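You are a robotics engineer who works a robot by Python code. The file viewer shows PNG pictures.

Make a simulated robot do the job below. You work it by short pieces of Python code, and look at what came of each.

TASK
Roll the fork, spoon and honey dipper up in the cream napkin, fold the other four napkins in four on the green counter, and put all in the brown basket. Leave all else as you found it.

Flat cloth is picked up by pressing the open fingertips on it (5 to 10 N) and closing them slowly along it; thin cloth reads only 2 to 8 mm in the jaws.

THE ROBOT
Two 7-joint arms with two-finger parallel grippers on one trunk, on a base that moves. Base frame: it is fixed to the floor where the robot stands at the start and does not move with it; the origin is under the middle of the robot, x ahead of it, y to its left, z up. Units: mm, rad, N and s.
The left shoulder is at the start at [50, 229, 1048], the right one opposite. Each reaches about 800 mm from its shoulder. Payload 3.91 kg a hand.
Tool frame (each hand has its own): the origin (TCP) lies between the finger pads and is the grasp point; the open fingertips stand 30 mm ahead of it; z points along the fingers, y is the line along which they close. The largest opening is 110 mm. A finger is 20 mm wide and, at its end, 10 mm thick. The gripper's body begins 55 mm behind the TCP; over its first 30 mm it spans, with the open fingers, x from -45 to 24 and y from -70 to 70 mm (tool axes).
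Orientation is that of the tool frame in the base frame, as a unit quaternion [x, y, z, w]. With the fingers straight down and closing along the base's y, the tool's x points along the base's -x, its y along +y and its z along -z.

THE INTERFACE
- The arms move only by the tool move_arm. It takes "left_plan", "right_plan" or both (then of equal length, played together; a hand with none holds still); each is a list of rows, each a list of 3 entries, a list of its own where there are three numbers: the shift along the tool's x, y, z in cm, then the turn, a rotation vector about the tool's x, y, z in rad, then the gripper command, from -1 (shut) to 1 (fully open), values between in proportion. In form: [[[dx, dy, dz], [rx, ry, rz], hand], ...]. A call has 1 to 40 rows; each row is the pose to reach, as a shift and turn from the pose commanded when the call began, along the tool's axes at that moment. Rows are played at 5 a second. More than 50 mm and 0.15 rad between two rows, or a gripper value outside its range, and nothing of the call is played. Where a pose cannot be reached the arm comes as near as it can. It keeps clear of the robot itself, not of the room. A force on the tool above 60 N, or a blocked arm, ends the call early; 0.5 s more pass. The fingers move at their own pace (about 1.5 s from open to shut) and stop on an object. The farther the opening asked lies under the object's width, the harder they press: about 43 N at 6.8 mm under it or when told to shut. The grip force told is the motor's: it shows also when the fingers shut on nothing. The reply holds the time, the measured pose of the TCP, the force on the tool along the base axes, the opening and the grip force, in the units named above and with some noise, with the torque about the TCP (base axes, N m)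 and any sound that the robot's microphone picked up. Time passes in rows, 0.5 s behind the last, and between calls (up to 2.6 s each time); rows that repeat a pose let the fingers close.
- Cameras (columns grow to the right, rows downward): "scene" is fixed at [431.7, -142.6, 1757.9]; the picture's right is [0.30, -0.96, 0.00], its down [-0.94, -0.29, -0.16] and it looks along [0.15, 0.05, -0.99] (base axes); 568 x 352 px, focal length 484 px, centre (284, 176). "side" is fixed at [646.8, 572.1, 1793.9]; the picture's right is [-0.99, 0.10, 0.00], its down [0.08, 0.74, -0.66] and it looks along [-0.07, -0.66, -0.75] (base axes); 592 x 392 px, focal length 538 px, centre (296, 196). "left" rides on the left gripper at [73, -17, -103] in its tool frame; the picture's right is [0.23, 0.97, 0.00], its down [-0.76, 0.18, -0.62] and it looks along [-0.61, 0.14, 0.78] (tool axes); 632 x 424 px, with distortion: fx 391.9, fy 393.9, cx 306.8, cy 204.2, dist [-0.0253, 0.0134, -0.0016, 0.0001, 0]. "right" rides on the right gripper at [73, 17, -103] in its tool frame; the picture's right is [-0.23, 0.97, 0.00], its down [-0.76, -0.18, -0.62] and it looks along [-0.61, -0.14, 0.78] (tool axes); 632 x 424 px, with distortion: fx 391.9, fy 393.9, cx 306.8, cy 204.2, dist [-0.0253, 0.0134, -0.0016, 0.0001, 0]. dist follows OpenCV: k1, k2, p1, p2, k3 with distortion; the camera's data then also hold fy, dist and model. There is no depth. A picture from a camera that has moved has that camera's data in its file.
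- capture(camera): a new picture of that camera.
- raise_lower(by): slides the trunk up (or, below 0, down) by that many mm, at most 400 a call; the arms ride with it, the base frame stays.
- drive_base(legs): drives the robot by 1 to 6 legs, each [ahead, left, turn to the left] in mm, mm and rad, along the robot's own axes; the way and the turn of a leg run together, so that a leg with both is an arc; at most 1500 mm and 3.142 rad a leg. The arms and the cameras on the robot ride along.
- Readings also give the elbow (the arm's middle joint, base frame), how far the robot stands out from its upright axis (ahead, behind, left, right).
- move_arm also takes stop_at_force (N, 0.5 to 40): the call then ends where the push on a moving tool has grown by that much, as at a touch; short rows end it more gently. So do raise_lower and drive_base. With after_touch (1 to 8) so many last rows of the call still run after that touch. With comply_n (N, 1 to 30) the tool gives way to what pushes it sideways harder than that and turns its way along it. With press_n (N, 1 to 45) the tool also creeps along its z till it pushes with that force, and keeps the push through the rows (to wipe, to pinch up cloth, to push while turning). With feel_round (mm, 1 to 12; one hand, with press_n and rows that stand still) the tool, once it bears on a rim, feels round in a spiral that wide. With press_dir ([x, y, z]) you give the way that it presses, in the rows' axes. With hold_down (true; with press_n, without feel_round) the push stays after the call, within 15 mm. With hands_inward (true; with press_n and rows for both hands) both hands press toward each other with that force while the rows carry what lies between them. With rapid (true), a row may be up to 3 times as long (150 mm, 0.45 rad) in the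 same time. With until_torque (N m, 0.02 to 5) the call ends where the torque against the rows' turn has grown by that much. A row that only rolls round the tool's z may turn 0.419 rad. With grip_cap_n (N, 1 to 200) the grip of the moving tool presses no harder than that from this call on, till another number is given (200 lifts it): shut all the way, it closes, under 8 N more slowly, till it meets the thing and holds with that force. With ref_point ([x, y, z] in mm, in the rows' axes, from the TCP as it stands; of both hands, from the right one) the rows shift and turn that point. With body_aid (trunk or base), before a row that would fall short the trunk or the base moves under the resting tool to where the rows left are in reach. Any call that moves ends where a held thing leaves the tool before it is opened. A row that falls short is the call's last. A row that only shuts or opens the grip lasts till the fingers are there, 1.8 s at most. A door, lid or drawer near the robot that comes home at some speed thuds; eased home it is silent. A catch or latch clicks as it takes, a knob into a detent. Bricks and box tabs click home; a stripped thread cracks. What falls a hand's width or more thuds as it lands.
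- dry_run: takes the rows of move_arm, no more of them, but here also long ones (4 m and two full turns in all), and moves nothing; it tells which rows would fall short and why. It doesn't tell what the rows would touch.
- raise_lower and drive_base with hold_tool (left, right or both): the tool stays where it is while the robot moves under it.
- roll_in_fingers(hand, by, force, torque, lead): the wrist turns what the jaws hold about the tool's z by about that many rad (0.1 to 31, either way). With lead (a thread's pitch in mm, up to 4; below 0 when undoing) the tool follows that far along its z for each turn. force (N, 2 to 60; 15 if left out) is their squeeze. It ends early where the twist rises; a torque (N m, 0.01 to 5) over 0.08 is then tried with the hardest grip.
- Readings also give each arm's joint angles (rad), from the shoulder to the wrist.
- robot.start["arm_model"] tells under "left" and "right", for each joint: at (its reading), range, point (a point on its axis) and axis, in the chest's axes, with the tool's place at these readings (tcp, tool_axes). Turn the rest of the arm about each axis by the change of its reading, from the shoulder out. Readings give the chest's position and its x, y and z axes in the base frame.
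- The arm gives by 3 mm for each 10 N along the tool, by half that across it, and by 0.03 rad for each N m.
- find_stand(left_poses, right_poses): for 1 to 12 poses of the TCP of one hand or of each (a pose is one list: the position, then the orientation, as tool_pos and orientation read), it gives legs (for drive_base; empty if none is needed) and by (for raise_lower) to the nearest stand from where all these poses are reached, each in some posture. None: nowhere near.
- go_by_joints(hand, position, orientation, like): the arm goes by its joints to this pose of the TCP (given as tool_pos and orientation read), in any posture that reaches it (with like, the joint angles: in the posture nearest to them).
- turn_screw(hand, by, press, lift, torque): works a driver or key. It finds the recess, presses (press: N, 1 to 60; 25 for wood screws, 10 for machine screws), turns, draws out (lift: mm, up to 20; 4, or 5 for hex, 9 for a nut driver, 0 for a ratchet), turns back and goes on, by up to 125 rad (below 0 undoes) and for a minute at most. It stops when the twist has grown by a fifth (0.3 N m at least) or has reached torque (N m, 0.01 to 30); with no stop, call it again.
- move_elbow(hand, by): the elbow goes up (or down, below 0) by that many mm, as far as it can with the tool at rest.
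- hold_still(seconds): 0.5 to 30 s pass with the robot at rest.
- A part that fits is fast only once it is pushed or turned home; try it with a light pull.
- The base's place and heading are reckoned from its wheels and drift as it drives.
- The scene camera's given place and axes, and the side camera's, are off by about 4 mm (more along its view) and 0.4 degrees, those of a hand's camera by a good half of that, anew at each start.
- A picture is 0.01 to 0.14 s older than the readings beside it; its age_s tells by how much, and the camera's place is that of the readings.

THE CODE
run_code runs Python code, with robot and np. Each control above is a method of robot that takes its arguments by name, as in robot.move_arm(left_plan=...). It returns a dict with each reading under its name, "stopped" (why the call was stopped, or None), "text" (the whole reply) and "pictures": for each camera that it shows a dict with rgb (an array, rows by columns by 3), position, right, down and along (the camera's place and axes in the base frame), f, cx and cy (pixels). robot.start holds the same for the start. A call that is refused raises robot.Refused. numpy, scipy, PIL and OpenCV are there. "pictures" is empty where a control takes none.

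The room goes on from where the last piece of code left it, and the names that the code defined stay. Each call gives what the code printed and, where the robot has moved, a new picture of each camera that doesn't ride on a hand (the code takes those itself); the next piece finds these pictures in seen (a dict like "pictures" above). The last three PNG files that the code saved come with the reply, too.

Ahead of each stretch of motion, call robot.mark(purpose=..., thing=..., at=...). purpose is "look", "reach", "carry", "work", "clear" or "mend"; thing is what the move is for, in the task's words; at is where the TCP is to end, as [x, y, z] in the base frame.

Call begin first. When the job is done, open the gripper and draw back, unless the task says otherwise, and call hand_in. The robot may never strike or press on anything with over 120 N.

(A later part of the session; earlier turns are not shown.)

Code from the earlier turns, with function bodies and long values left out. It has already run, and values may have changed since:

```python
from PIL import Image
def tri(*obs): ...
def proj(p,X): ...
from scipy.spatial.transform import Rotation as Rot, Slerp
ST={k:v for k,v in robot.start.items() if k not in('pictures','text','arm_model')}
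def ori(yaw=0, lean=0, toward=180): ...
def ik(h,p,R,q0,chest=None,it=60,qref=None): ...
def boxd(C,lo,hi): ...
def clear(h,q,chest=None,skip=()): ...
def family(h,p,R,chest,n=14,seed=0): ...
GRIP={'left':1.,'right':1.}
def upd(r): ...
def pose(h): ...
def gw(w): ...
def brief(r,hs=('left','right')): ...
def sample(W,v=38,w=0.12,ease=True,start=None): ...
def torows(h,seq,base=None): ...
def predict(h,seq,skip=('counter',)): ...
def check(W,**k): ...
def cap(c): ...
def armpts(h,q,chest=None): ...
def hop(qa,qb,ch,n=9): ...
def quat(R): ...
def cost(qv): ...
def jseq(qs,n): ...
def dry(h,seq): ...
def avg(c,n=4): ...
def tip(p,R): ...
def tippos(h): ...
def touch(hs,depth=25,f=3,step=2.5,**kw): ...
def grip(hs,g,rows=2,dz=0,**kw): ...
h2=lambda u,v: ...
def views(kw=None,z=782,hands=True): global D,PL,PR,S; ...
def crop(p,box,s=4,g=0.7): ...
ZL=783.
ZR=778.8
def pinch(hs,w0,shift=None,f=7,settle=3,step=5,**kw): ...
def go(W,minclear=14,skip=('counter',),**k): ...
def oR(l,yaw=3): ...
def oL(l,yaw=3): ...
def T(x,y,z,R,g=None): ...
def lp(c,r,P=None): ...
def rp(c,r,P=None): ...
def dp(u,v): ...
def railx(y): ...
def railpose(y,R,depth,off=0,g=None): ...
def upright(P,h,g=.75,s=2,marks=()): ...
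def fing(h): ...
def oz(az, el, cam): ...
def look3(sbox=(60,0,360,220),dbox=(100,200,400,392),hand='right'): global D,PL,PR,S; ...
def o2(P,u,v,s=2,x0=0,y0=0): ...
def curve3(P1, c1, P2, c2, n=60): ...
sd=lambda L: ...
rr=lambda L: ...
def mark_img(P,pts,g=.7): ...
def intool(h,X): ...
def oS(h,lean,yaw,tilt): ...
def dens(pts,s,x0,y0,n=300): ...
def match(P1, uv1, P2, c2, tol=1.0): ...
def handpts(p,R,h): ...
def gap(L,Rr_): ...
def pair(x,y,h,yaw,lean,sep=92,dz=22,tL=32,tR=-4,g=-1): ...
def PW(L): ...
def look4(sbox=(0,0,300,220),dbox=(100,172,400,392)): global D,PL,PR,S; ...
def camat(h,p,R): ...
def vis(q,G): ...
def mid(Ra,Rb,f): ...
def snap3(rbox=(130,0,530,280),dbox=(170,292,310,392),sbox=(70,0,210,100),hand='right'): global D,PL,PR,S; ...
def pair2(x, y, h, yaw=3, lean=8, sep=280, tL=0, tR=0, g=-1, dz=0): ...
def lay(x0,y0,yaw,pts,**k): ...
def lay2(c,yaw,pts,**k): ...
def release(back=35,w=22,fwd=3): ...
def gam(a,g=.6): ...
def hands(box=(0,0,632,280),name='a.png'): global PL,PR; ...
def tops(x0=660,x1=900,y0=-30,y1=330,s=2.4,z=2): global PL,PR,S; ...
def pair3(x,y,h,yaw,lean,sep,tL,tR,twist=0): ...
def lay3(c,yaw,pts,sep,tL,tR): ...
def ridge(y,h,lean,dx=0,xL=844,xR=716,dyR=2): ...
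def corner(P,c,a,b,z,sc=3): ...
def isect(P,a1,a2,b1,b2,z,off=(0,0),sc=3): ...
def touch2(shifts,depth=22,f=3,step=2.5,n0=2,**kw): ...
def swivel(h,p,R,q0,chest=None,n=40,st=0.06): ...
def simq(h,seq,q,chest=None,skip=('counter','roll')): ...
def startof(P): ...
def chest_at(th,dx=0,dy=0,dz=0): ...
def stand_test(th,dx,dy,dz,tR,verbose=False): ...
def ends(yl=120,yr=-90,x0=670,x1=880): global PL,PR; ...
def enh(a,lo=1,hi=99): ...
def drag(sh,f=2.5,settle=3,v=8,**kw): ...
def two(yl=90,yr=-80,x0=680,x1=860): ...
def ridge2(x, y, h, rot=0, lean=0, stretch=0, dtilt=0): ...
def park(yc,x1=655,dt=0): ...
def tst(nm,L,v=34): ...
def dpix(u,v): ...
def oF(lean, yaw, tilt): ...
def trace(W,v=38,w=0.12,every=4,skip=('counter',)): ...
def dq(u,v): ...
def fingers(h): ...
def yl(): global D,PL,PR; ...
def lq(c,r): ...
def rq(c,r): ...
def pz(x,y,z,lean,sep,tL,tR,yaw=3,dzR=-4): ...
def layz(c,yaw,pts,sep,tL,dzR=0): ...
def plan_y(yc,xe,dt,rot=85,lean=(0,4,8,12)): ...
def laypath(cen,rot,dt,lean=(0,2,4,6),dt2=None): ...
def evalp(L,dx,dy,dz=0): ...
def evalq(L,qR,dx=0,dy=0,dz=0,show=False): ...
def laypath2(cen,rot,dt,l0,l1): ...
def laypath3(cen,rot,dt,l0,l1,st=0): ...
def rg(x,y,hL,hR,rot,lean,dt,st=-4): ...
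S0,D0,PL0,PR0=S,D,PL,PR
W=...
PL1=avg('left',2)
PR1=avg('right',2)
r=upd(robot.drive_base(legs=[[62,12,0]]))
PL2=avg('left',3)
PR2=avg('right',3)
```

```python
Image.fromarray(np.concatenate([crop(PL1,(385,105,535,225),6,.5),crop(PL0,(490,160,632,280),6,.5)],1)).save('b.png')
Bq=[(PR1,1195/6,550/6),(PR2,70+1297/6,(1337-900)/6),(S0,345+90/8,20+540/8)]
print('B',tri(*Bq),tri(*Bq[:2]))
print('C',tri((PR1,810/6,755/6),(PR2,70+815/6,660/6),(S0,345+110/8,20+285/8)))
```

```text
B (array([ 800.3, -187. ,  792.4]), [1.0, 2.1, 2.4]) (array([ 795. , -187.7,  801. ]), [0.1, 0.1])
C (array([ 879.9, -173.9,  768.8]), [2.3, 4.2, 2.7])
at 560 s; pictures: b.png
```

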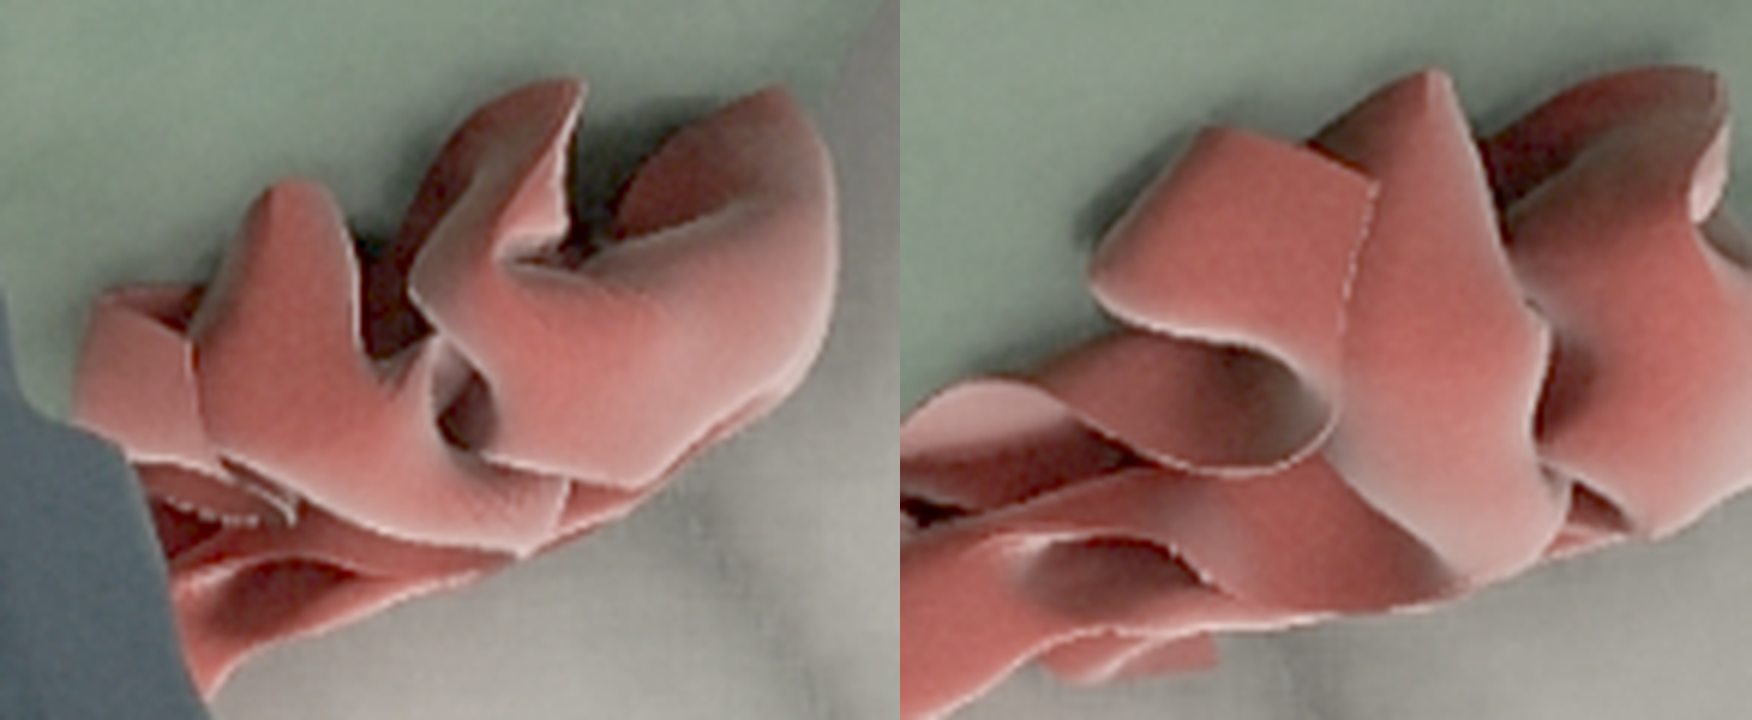

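```python
L0_=lambda u,v:(PL0,490+(u-900)/6,160+v/6)
R1_=lambda u,v:(PR1,u/6,v/6)
R2_=lambda u,v:(PR2,70+u/6,(v-900)/6)
L1_=lambda u,v:(PL1,385+u/6,105+v/6)
print('tip',tri(R1_(1195,550),R2_(1297,1337),L0_(1378,182)),tri(R1_(1195,550),R2_(1297,1337),L0_(1378,182),L1_(192,345)))
print('fold end',tri(R1_(1298,440),R2_(1380,1230),L0_(1205,127)),tri(L1_(98,297),L0_(1205,127)))
print('fold end2',tri(R1_(1190,128),L0_(1090,280)),tri(L1_(75,415),L0_(1090,280)))
print('nose',tri(R1_(1120,598),R2_(1150,1398),L0_(1437,70)))
# hem top: intersect hem pixels of PR1 with the hem curve of PL0
from scipy.spatial import cKDTree
hemL=[(1378,182),(1360,250),(1345,310),(1340,370),(1335,415),(1300,455),(1230,472),(1150,455),(1060,400)]
hl=np.array(hemL,float);t=np.linspace(0,len(hl)-1,200);hl=np.c_[np.interp(t,range(len(hl)),hl[:,0]),np.interp(t,range(len(hl)),hl[:,1])]
for uv in ((1140,480),(1080,425),(980,355),(880,285),(800,190),(765,80)):
    best=min((tri(R1_(*uv),L0_(*w)) for w in hl),key=lambda x:x[1][0]);print(uv,best)
```

```text
tip (array([ 793. , -186.3,  807.3]), [2.2, 1.3, 3.4]) (array([ 795.7, -186.3,  806.8]), [4.0, 3.0, 2.1, 5.3])
fold end (array([ 787.9, -196.1,  789. ]), [1.3, 0.7, 0.6]) (array([ 798.2, -201.2,  785.2]), [1.1, 1.1])
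fold end2 (array([ 787.3, -225.5,  795.8]), [2.6, 2.6]) (array([ 795.9, -227.8,  792.8]), [0.1, 0.1])
nose (array([ 818.3, -183.4,  787.2]), [2.7, 1.8, 4.1])
(1140, 480) (array([ 775.2, -193.9,  836.8]), [0.0, 0.0])
(1080, 425) (array([ 779. , -199.5,  837.7]), [0.0, 0.0])
(980, 355) (array([ 789.8, -207.6,  834.1]), [0.0, 0.0])
(880, 285) (array([ 801. , -216. ,  830.4]), [0.0, 0.0])
(800, 190) (array([ 809.9, -226.6,  826. ]), [0.0, 0.0])
(765, 80) (array([ 814.5, -237.5,  820.5]), [0.0, 0.0])
at 560 s; pictures: none, as the robot has not moved
```

```python
RB=oS('right',6,0,-28)
W={'right':[T(793,-176,ZR+62,RB,gw(20))]}
trace(W,v=25,every=2)
robot.mark(purpose='reach',thing='red napkin',at=[792,-180,822])
r=go(W,v=25,minclear=20)
PL=avg('left',3);PR=avg('right',3);D=avg('side',4)
Image.fromarray(crop(PR,(130,0,450,230),5,.55)).save('a.png')
Image.fromarray(np.concatenate([crop(PL,(280,120,490,270),5,.55),crop(D,(130,170,280,320),5,.55)],1)).save('b.png');print(tippos('right'))
```

```text
right 1 0 [ 1.36  0.2  -1.68  1.    1.03 -1.48 -0.85] [ 498. -230. 1128.] (71, 'frame', 'upper')
    right 3 0 [ 1.33  0.06 -1.7   0.71  1.04 -1.46 -0.98] [ 507. -186. 1117.] (77, 'roll', 'hand')
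  worst (42, 'frame', 'upper', 0)
every row is in reach
t 561.7 stopped None
  right [ 789.9 -161.8  867.2] z [ 0.09 -0.47 -0.88] F [0.4, -0.1, -0.5] open 21.1 gf 0.1 el [ 507. -187. 1116.] q [ 1.32  0.06 -1.69  0.71  1.03 -1.46 -0.97] (77, 'roll', 'hand')
  * right joints allow a turn about the tool's z of [4.189, -2.094]
[ 792.67539147 -175.89950725  840.865591  ]
at 562 s; pictures: scene, side, a.png, b.png
```

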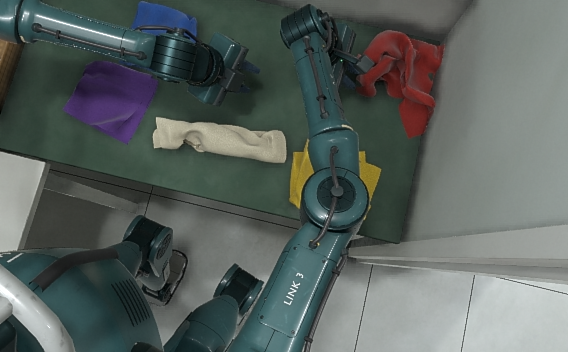

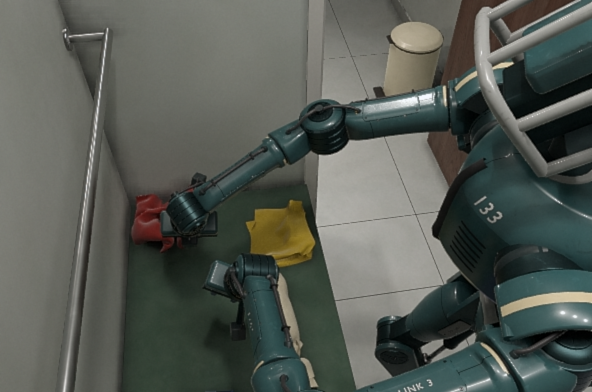

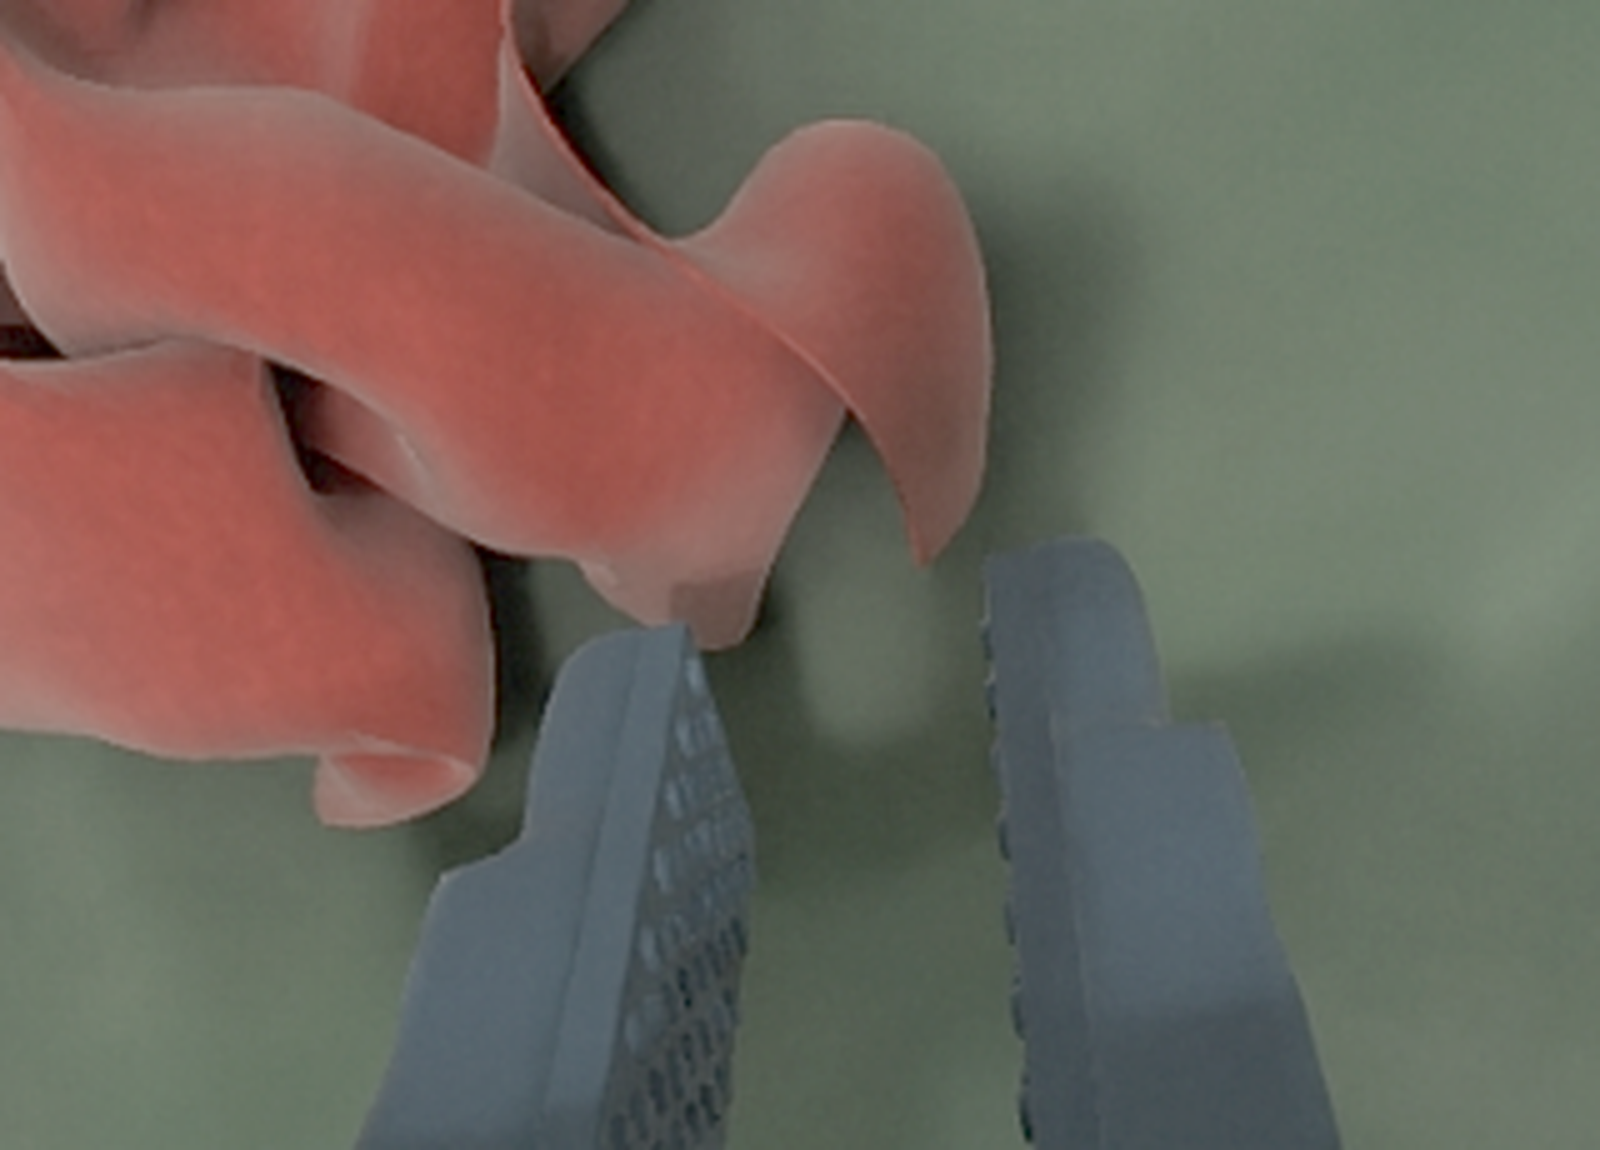

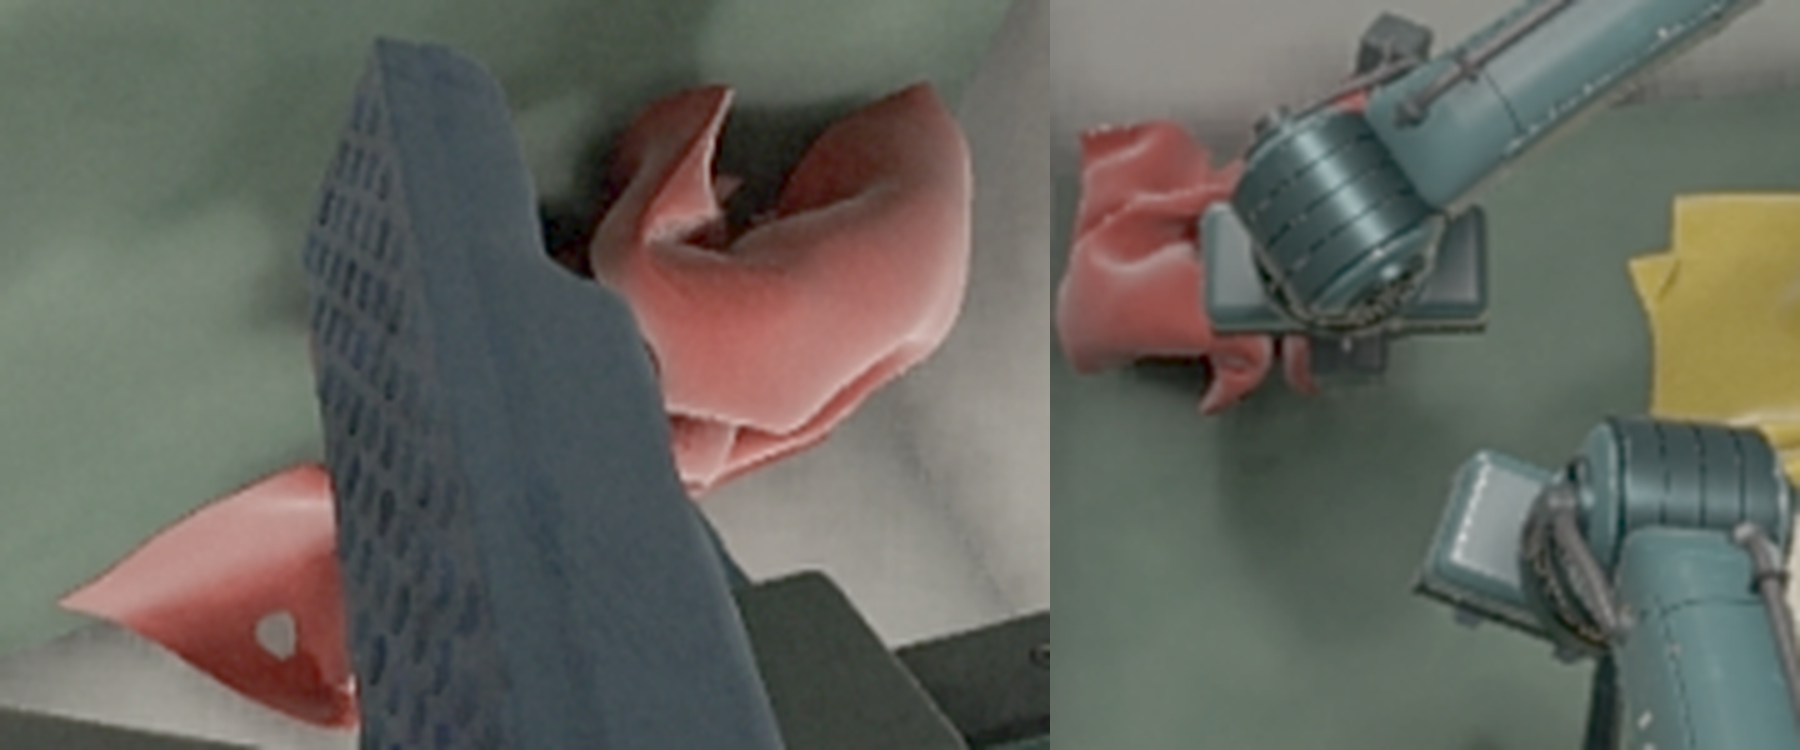

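```python
R3_=lambda u,v:(PR,130+u/5,v/5)
print('tip',tri(R3_(925,567),R2_(1297,1337)),tri(R3_(925,567),R2_(1297,1337),R1_(1195,550)))
print('fold end',tri(R3_(985,490),R2_(1380,1230)),tri(R3_(985,490),R2_(1380,1230),R1_(1298,440)))
print('nose',tri(R3_(735,645),R2_(1150,1398)))
print('crotch',tri(R3_(848,408),R2_(1213,1200)))
hl=np.array([(1297,1337),(1270,1280),(1213,1200),(1150,1140),(1050,1062),(960,985),(900,905)],float);t=np.linspace(0,len(hl)-1,200);hl=np.c_[np.interp(t,range(len(hl)),hl[:,0]),np.interp(t,range(len(hl)),hl[:,1])]
for uv in ((900,490),(848,408),(780,335),(670,248)):
    print(uv,min((tri(R3_(*uv),R2_(*w)) for w in hl),key=lambda x:x[1][0]))
p,R=pose('right');print('finger corner',[np.round(proj(PR,p+R@np.array([10,s*10.5,30])),1) for s in (-1,1)],[(130+685/5,625/5),(130+990/5,558/5)])
```

```text
tip (array([ 795.2, -188. ,  800.7]), [0.4, 0.4]) (array([ 795.2, -188. ,  800.7]), [0.5, 0.3, 0.1])
fold end (array([ 791.2, -196. ,  781.4]), [0.3, 0.3]) (array([ 791.3, -196.3,  780.7]), [0.6, 0.2, 0.7])
nose (array([ 821.4, -185.5,  779.9]), [0.3, 0.3])
crotch (array([ 797.4, -201.9,  809.7]), [1.2, 1.2])
(900, 490) (array([ 794.9, -195.2,  807.9]), [0.1, 0.1])
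(848, 408) (array([ 797. , -202.5,  813.3]), [0.1, 0.1])
(780, 335) (array([ 800.3, -208.9,  819.1]), [0.0, 0.0])
(670, 248) (array([ 808. , -217.8,  820.2]), [0.1, 0.1])
finger corner [array([[274.7, 126.3]]), array([[330.3, 114.3]])] [(267.0, 125.0), (328.0, 111.6)]
at 562 s; pictures: none, as the robot has not moved
```

```python
robot.mark(purpose='reach',thing='red napkin',at=[788,-186,818])
r=go({'right':[T(790,-189,815,RB,gw(18)),T(790.5,-200,791,RB,gw(18))]},v=12,minclear=15)
PR=avg('right',3);Image.fromarray(crop(PR,(170,30,430,210),5,.55)).save('a.png');print(tippos('right'))
```

```text
t 563.5 stopped None
  right [ 788.  -186.1  817.5] z [ 0.09 -0.47 -0.88] F [0.6, 0.1, -0.7] open 18.0 gf 0.2 el [ 501. -176. 1090.] q [ 1.23  0.03 -1.7   0.55  0.99 -1.34 -1.03] (45, 'roll', 'hand')
  * right joints allow a turn about the tool's z of [4.189, -1.92]
[ 790.77240866 -200.27200801  791.20422203]
at 564 s; pictures: scene, side, a.png
```

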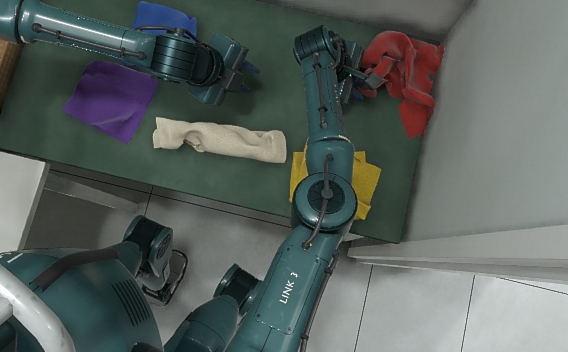

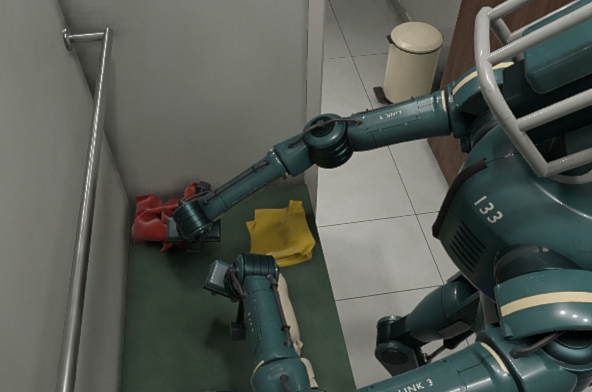

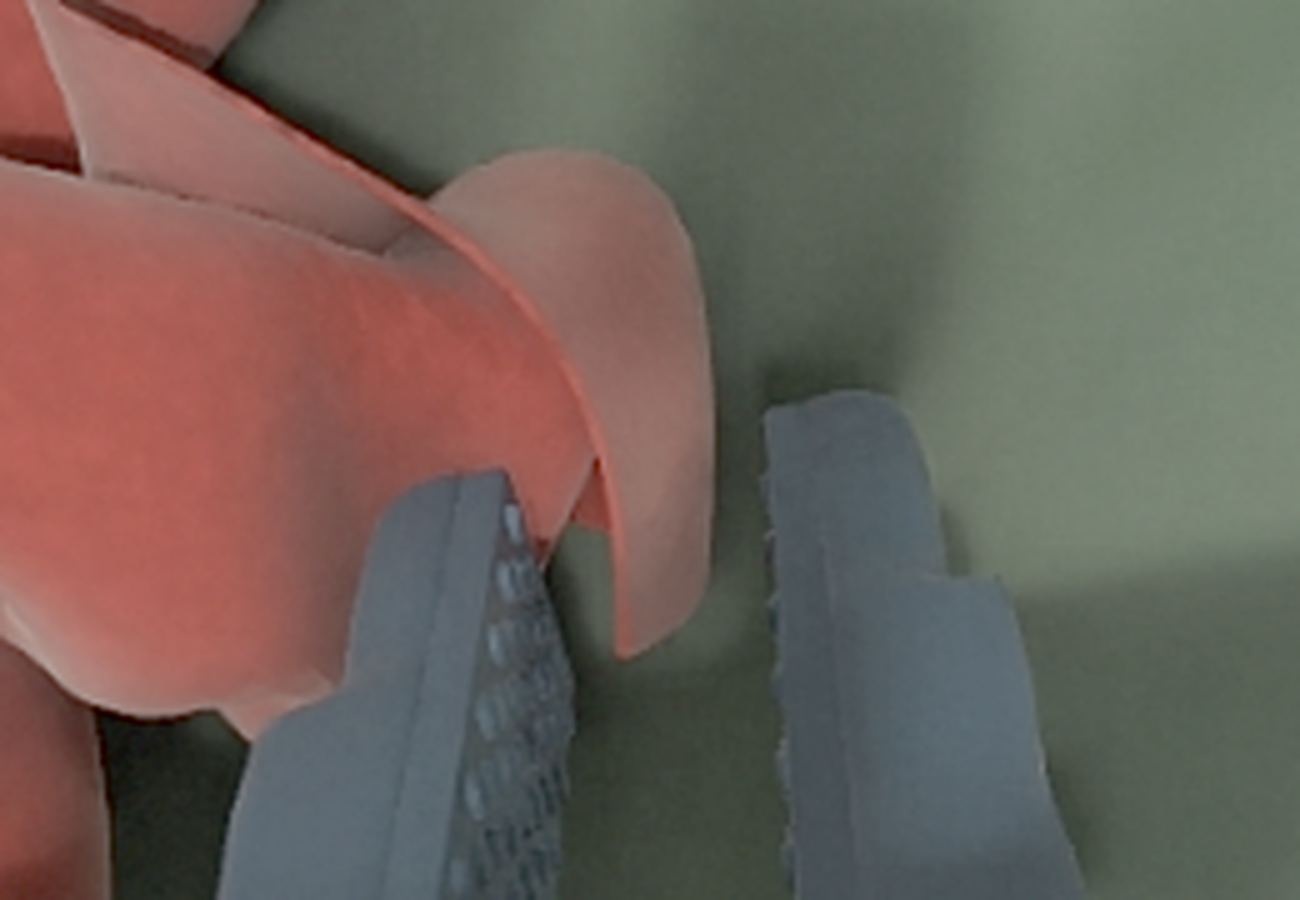

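```python
robot.mark(purpose='reach',thing='red napkin',at=[788,-186,818])
p,R=pose('right')
r=upd(robot.move_arm(right_plan=torows('right',[(p,R,-1)]*3)));GRIP['right']=-1;brief(r,['right'])
PR=avg('right',3);Image.fromarray(crop(PR,(170,30,430,210),5,.55)).save('a.png');print(tippos('right'))
```

```text
t 564.8 stopped None
  right [ 787.9 -186.2  817.6] z [ 0.09 -0.47 -0.88] F [0.5, 0.0, -0.5] open 1.6 gf 43.0 el [ 500. -176. 1090.] q [ 1.23  0.03 -1.7   0.56  0.99 -1.34 -1.03] (44, 'roll', 'hand')
  * left_mean force [-1.29, 0.71, 0.49]
  * right_mean force [0.43, -0.04, -0.53]
  * right joints allow a turn about the tool's z of [4.189, -1.92]
[ 790.67240866 -200.37200801  791.30422203]
at 565 s; pictures: scene, side, a.png
```

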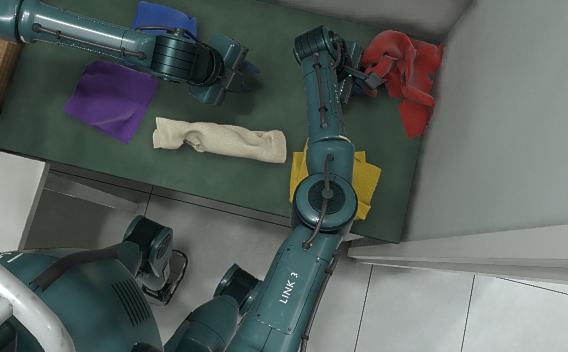

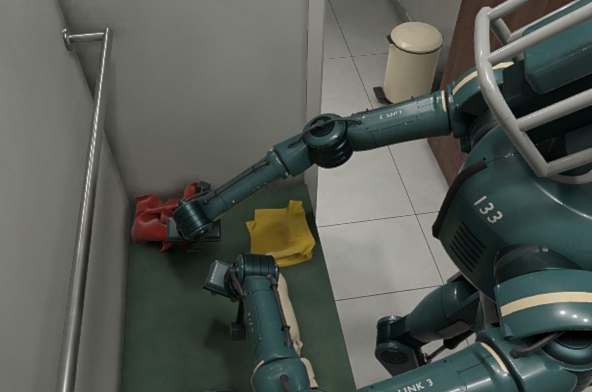

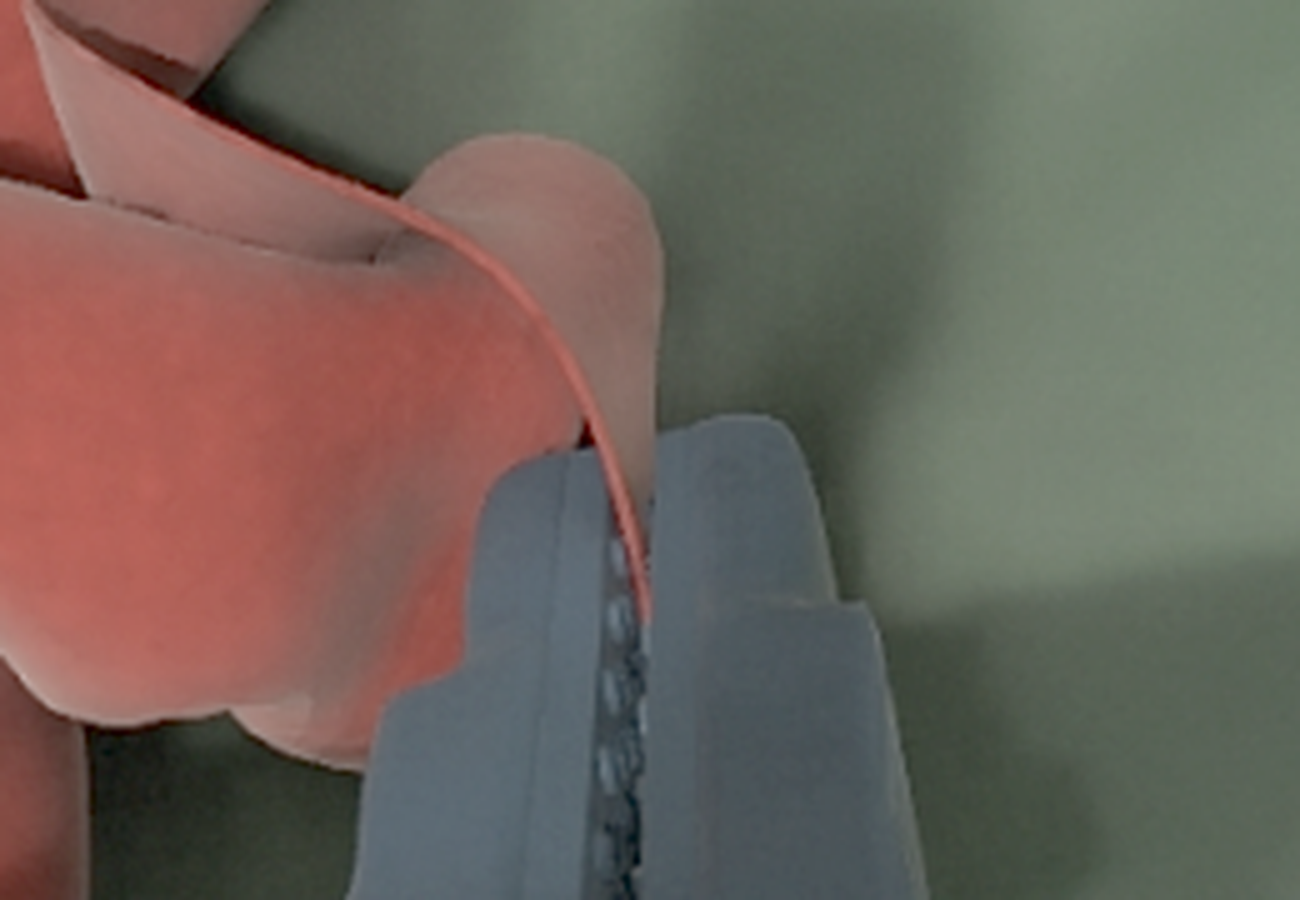

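```python
RA=oS('left',8,0,58)
def liftW(xe,ye,he,ln,tw):
    return {'right':[T(790,-185,ZR+70,ori(80,26,110),-1),T(783,-135,ZR+190,ori(25,24,130),-1),T(770,-65,ZR+310,ori(-40,28,155),-1),T(xe,ye,ZR+he,ori(-90,ln,tw),-1)],
     'left':[T(728,50,ZL+115,mid(pose('left')[1],RA,.2),gw(34)),T(735,110,ZL+130,mid(pose('left')[1],RA,.5),gw(38)),T(742,150,ZL+140,mid(pose('left')[1],RA,.8),gw(40)),T(748,165,ZL+145,RA,gw(40))]}
W=liftW(755,-5,400,42,175)
trace(W,v=36,w=.135,every=3)
```

```text
right 2 0 [ 1.35  0.21 -1.61  0.96  1.01 -1.47 -0.66] [ 496. -233. 1126.] (68, 'part', 'upper')
    right 5 0 [ 1.4   0.26 -1.52  1.11  1.01 -1.57 -0.24] [ 494. -248. 1143.] (53, 'frame', 'upper')
    right 8 0 [ 1.42  0.29 -1.43  1.23  0.99 -1.63  0.17] [ 492. -255. 1151.] (46, 'frame', 'upper')
    right 11 0 [ 1.43  0.29 -1.33  1.31  0.98 -1.7   0.58] [ 493. -255. 1158.] (46, 'frame', 'upper')
    right 14 0 [ 1.44  0.27 -1.23  1.37  0.95 -1.77  0.98] [ 495. -251. 1163.] (50, 'frame', 'upper')
    right 17 0 [ 1.45  0.23 -1.14  1.43  0.91 -1.83  1.39] [ 500. -241. 1167.] (60, 'part', 'upper')
    right 20 0 [ 1.44  0.2  -1.03  1.51  0.85 -1.86  1.77] [ 503. -233. 1165.] (67, 'part', 'upper')
    right 23 0 [ 1.42  0.16 -0.94  1.59  0.77 -1.88  2.15] [ 506. -222. 1161.] (78, 'part', 'upper')
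    right 26 0 [ 1.41  0.12 -0.89  1.65  0.68 -1.9   2.42] [ 510. -209. 1159.] (91, 'part', 'upper')
  worst (45, 'frame', 'upper', 10)
    left 2 0 [ 1.45  0.69 -1.78  1.77  1.27 -0.72 -0.45] [ 583.  449. 1160.] (122, 'roll', 'hand')
    left 5 0 [ 1.43  0.8  -1.76  1.78  1.43 -0.66 -0.61] [ 567.  480. 1159.] (126, 'roll', 'hand')
    left 8 0 [ 1.4   0.87 -1.72  1.77  1.6  -0.62 -0.78] [ 554.  499. 1155.] (128, 'roll', 'hand')
    left 11 0 [ 1.35  0.93 -1.67  1.75  1.76 -0.61 -0.94] [ 541.  514. 1149.] (128, 'back', 'hand')
    left 14 0 [ 1.29  0.98 -1.61  1.72  1.92 -0.62 -1.1 ] [ 530.  526. 1142.] (123, 'back', 'hand')
    left 17 0 [ 1.23  1.01 -1.54  1.69  2.06 -0.64 -1.23] [ 521.  533. 1135.] (119, 'back', 'hand')
    left 20 0 [ 1.18  1.02 -1.49  1.65  2.17 -0.67 -1.33] [ 516.  537. 1129.] (114, 'back', 'hand')
    left 23 0 [ 1.14  1.03 -1.44  1.62  2.27 -0.7  -1.41] [ 511.  539. 1123.] (111, 'back', 'hand')
    left 26 0 [ 1.11  1.03 -1.41  1.59  2.33 -0.73 -1.45] [ 509.  540. 1118.] (108, 'back', 'hand')
  worst (108, 'back', 'hand', 26)
right hand would fall short: row 25, 26, 27 (row 25: joint 7 at its end (1 is at the shoulder); short by 1.0 mm and 0.524 rad; another posture of the arm reaches the last pose; with body_aid the robot looks for a place from which the rows are in reach)
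gap 42.4
at 565 s; pictures: scene, side
```

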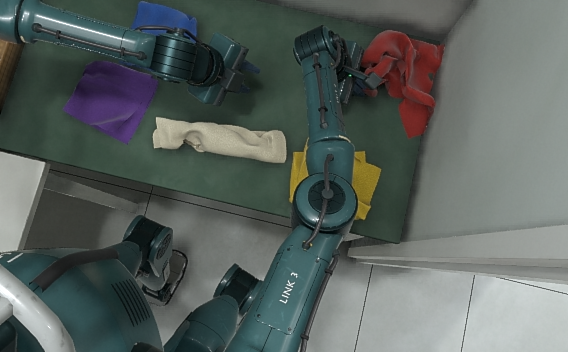

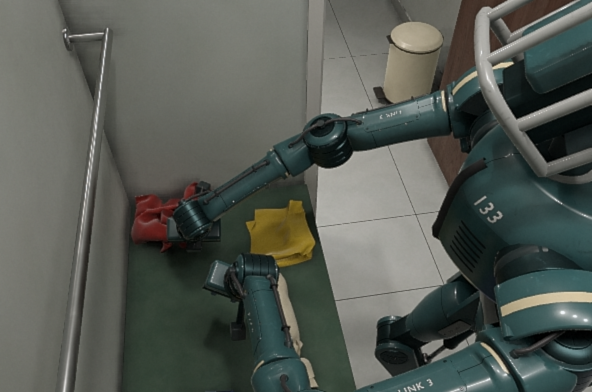

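```python
FL=Rot.from_euler('z',180,degrees=True).as_matrix()
def dr(h,rows):
    return robot.dry_run(**{h+'_plan':torows(h,rows)})['text'][:260]
for ln,tw,yw in ((42,175,-60),(55,175,-90),(55,160,-90),(50,190,-90),(60,180,-90)):
    W=liftW(755,-5,400,ln,tw);W['right'][-1]=T(755,-5,ZR+400,ori(yw,ln,tw),-1)
    S_=sample({'right':W['right']},v=45,w=.14)['right'];print(ln,tw,yw,simq('right',S_,np.array(ST['right_joint angles']))[0].round(2),dr('right',S_))
fl=lambda b:T(*(b[0]+b[1][:,2]*30),b[1]@FL,-1)
seq=[T(790,-185,ZR+70,ori(80,26,110),-1),T(783,-135,ZR+190,ori(25,24,130),-1),T(770,-100,ZR+280,ori(-40,28,155),-1)]
seq+=[fl(pair3(705,5,300,5,22,278,10,-20)[1]),fl(pair3(720,5,265,5,20,278,10,-20)[1]),fl(pair3(800,10,200,5,20,278,10,-15)[1]),fl(pair3(877,20,108,5,25,278,18,-8)[1]),fl(pair3(806,10,95,7,19,277,16,-16)[1]),fl(pair3(744,0,14,7,23,277,14,-14)[1])]
S_=sample({'right':seq},v=48,w=.14)['right'];print(len(S_));q=np.array(ST['right_joint angles'])
for i,(p,R,g) in enumerate(S_):
    q,e=ik('right',p,R,q)
    if i%3==0: print(i,p.round(),q.round(2),clear('right',q,skip=('counter',)))
idx=np.unique(np.linspace(0,len(S_)-1,40).round().astype(int));print(dr('right',[S_[i] for i in idx]))
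```

```text
42 175 -60 [ 1.48  0.16 -0.98  1.65  0.77 -1.85  1.96] every row is in reach
55 175 -90 [ 1.34  0.18 -0.95  1.83  0.48 -1.81  2.47] right hand would fall short: row 25, 26 (row 25: joint 7 at its end (1 is at the shoulder); short by 1.0 mm and 0.192 rad; another posture of the arm reaches the last pose; with body_aid the robot looks for a place from which the rows are in reach)
55 160 -90 [ 1.44  0.09 -1.07  1.71  0.43 -1.96  2.44] right hand would fall short: row 24, 25, 26 (row 24: joint 7 at its end (1 is at the shoulder); short by 2.0 mm and 0.349 rad; another posture of the arm reaches the last pose; with body_aid the robot looks for a place from which the rows are in reach)
50 190 -90 [ 1.28  0.21 -0.8   1.81  0.67 -1.72  2.45] right hand would fall short: row 25, 26, 27 (row 25: joint 7 at its end (1 is at the shoulder); short by 1.0 mm and 0.279 rad; another posture of the arm reaches the last pose; with body_aid the robot looks for a place from which the rows are in reach)
60 180 -90 [ 1.27  0.22 -0.93  1.91  0.42 -1.71  2.49] every row is in reach
39
0 [ 787. -182.  838.] [ 1.27  0.1  -1.68  0.7   0.99 -1.38 -0.94] (55, 'roll', 'hand')
3 [ 783. -160.  914.] [ 1.37  0.23 -1.58  1.02  1.01 -1.51 -0.53] (63, 'frame', 'upper')
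6 [ 780. -142.  957.] [ 1.41  0.26 -1.5   1.14  1.01 -1.59 -0.16] (53, 'frame', 'upper')
9 [ 776. -128.  991.] [ 1.42  0.29 -1.42  1.24  0.98 -1.64  0.21] (47, 'frame', 'upper')
12 [ 772. -115. 1023.] [ 1.43  0.3  -1.33  1.31  0.97 -1.69  0.56] (43, 'frame', 'upper')
15 [ 767. -103. 1054.] [ 1.42  0.3  -1.24  1.37  0.95 -1.73  0.92] (41, 'frame', 'upper')
18 [ 761.  -95. 1077.] [ 1.41  0.31 -1.16  1.45  0.91 -1.77  1.27] (38, 'frame', 'upper')
21 [ 749.  -97. 1091.] [ 1.38  0.32 -1.1   1.54  0.85 -1.84  1.63] (35, 'frame', 'upper')
24 [ 720. -115. 1101.] [ 1.34  0.36 -1.03  1.66  0.81 -1.98  1.99] (24, 'frame', 'upper')
27 [ 711. -124. 1093.] [ 1.37  0.4  -1.1   1.67  0.86 -1.98  2.33] (15, 'frame', 'upper')
30 [ 801. -122. 1007.] [ 1.31  0.25 -1.16  1.21  0.79 -1.63  2.14] (56, 'frame', 'upper')
33 [ 876. -115.  913.] [ 1.25  0.02 -1.15  0.6   0.79 -1.15  1.9 ] (26, 'back', 'hand')
36 [ 771. -126.  865.] [ 1.06  0.33 -1.26  1.27  0.65 -1.39  2.22] (46, 'frame', 'upper')
right hand would fall short: row 28, 29, 30, 31, 32, 33, 34, 35 (row 28: joint 7 at its end (1 is at the shoulder); short by 1.0 mm and 0.646 rad; another posture of the arm reaches the last pose; with body_aid the robot looks for a place from which the rows a
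at 565 s; pictures: scene, side
```

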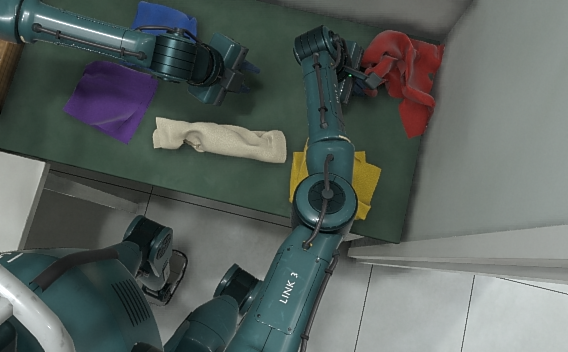

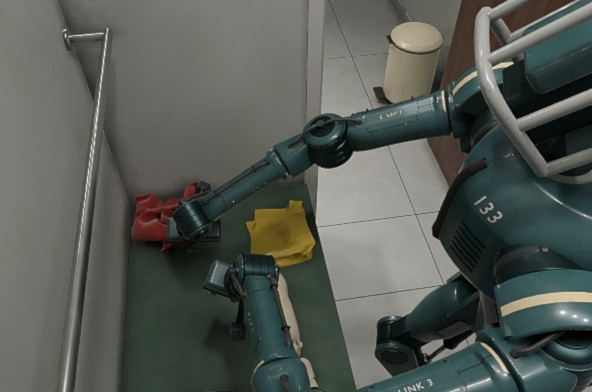

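```python
def flp(b,a): return T(*(b[0]+b[1][:,2]*30),b[1]@Rot.from_euler('z',a,degrees=True).as_matrix(),-1)
pre=[T(790,-185,ZR+70,ori(80,26,110),-1),T(783,-135,ZR+190,ori(25,24,130),-1),T(770,-65,ZR+310,ori(-30,28,155),-1),T(755,-5,ZR+400,ori(-60,42,175),-1)]
def test(seq):
    S_=sample({'right':seq},v=48,w=.14)['right'];q,o=simq('right',S_,np.array(ST['right_joint angles']))
    idx=np.unique(np.linspace(0,len(S_)-1,min(40,len(S_))).round().astype(int));return q.round(2),o['clear'],dr('right',[S_[i] for i in idx])[:150]
for ln,tR in ((22,-20),(30,-12),(35,-15),(30,-5)):
    for a in (145,160,175):
        print(ln,tR,a,*test(pre+[flp(pair3(715,10,300,5,ln,278,10,tR)[1],a)]))
low=[flp(pair3(715,10,300,5,30,278,10,-12)[1],150),flp(pair3(800,10,200,5,22,278,10,-12)[1],165),flp(pair3(877,20,108,5,25,278,18,-8)[1],180),flp(pair3(806,10,95,7,19,277,16,-16)[1],180),flp(pair3(744,0,14,7,23,277,14,-14)[1],180)]
print(*test(pre+low))
```

```text
22 -20 145 [ 1.4   0.38 -1.1   1.65  0.87 -1.98  1.71] (20, 'frame', 'upper', 28) every row is in reach
22 -20 160 [ 1.39  0.38 -1.1   1.65  0.86 -1.99  1.97] (20, 'frame', 'upper', 29) every row is in reach
22 -20 175 [ 1.39  0.38 -1.1   1.65  0.86 -1.99  2.24] (20, 'frame', 'upper', 26) every row is in reach
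30 -12 145 [ 1.31  0.48 -1.01  1.79  0.85 -1.84  1.73] (0, 'frame', 'upper', 30) every row is in reach
30 -12 160 [ 1.27  0.46 -0.95  1.79  0.81 -1.88  1.96] (5, 'frame', 'upper', 30) every row is in reach
30 -12 175 [ 1.23  0.43 -0.9   1.79  0.77 -1.91  2.19] (11, 'frame', 'upper', 30) every row is in reach
35 -15 145 [ 1.3   0.5  -1.05  1.86  0.76 -1.82  1.79] (-2, 'frame', 'upper', 30) every row is in reach
35 -15 160 [ 1.26  0.48 -0.99  1.86  0.72 -1.86  2.02] (3, 'frame', 'upper', 30) every row is in reach
35 -15 175 [ 1.21  0.45 -0.94  1.86  0.68 -1.89  2.24] (9, 'frame', 'upper', 30) right hand would fall short: row 31 (row 31: joint 3, 7 at its end (1 is at the shoulder); short by 1.0 mm and 0.401 rad; another posture of the arm r
30 -5 145 [ 1.26  0.52 -0.92  1.8   0.93 -1.78  1.67] (-2, 'frame', 'upper', 30) every row is in reach
30 -5 160 [ 1.22  0.49 -0.87  1.8   0.89 -1.81  1.9 ] (2, 'frame', 'upper', 30) every row is in reach
30 -5 175 [ 1.18  0.46 -0.81  1.8   0.85 -1.85  2.13] (7, 'frame', 'upper', 30) every row is in reach
[ 0.87  0.35 -1.14  1.33  0.49 -1.34  2.2 ] (2, 'frame', 'upper', 32) right hand would fall short: row 35, 37 (row 35: the arm is stretched; short by 25.0 mm and 5.271 rad; another posture of the arm reaches the last pos
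at 565 s; pictures: scene, side
```

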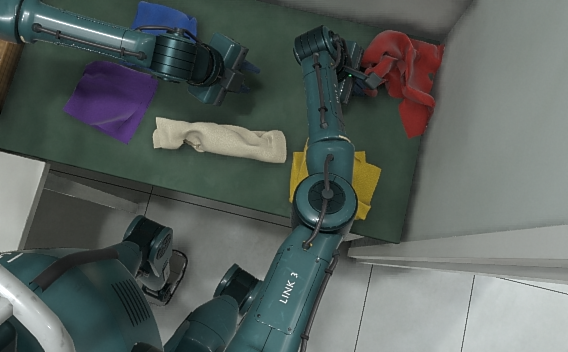

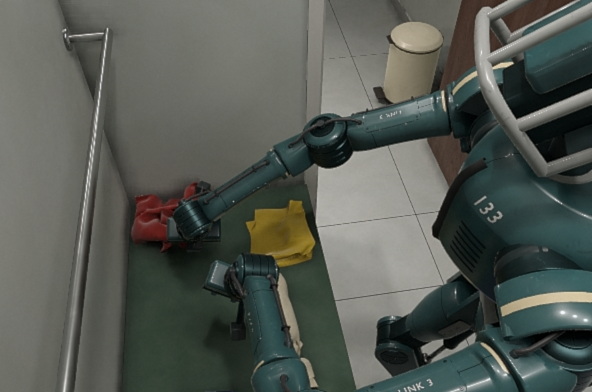

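```python
W=liftW(760,-10,405,42,175);W['right'][-1]=T(760,-10,ZR+405,ori(-65,42,175),-1);W['right'][2]=T(772,-65,ZR+310,ori(-25,28,155),-1)
robot.mark(purpose='carry',thing='red napkin',at=[740,-8,1206])
r=go(W,v=34,w=.135,minclear=20)
r=upd(robot.hold_still(seconds=1.0))
PL=avg('left',2);PR=cap('right');S=avg('scene',2);D=avg('side',2)
Image.fromarray(np.concatenate([gam(PL['rgb']),gam(PR['rgb'])],1)).save('a.png')
Image.fromarray(np.concatenate([crop(D,(100,150,340,392),4,.7),crop(S,(170,0,410,242),4,.7)],1)).save('b.png')
```

```text
t 570.0 stopped None
  right [ 739.8   -9.  1206.5] z [ 0.67 -0.06 -0.74] F [0.8, 2.3, -0.3] open 1.6 gf 43.5 el [ 507. -227. 1184.] q [ 1.5   0.18 -0.98  1.62  0.79 -1.83  2.03] (74, 'frame', 'upper')
  left [745.8 190.  943.5] z [ 0.07 -0.85 -0.53] F [-1.9, 1.5, 0.7] open 39.4 gf 0.1 el [ 509.  539. 1117.] q [ 1.09  1.03 -1.4   1.59  2.31 -0.73 -1.45] (108, 'back', 'hand')
  * left joints allow a turn about the tool's z of [1.745, -4.712]
  * right joints allow a turn about the tool's z of [1.222, -5.236]
at 572 s; pictures: scene, side, a.png, b.png
```

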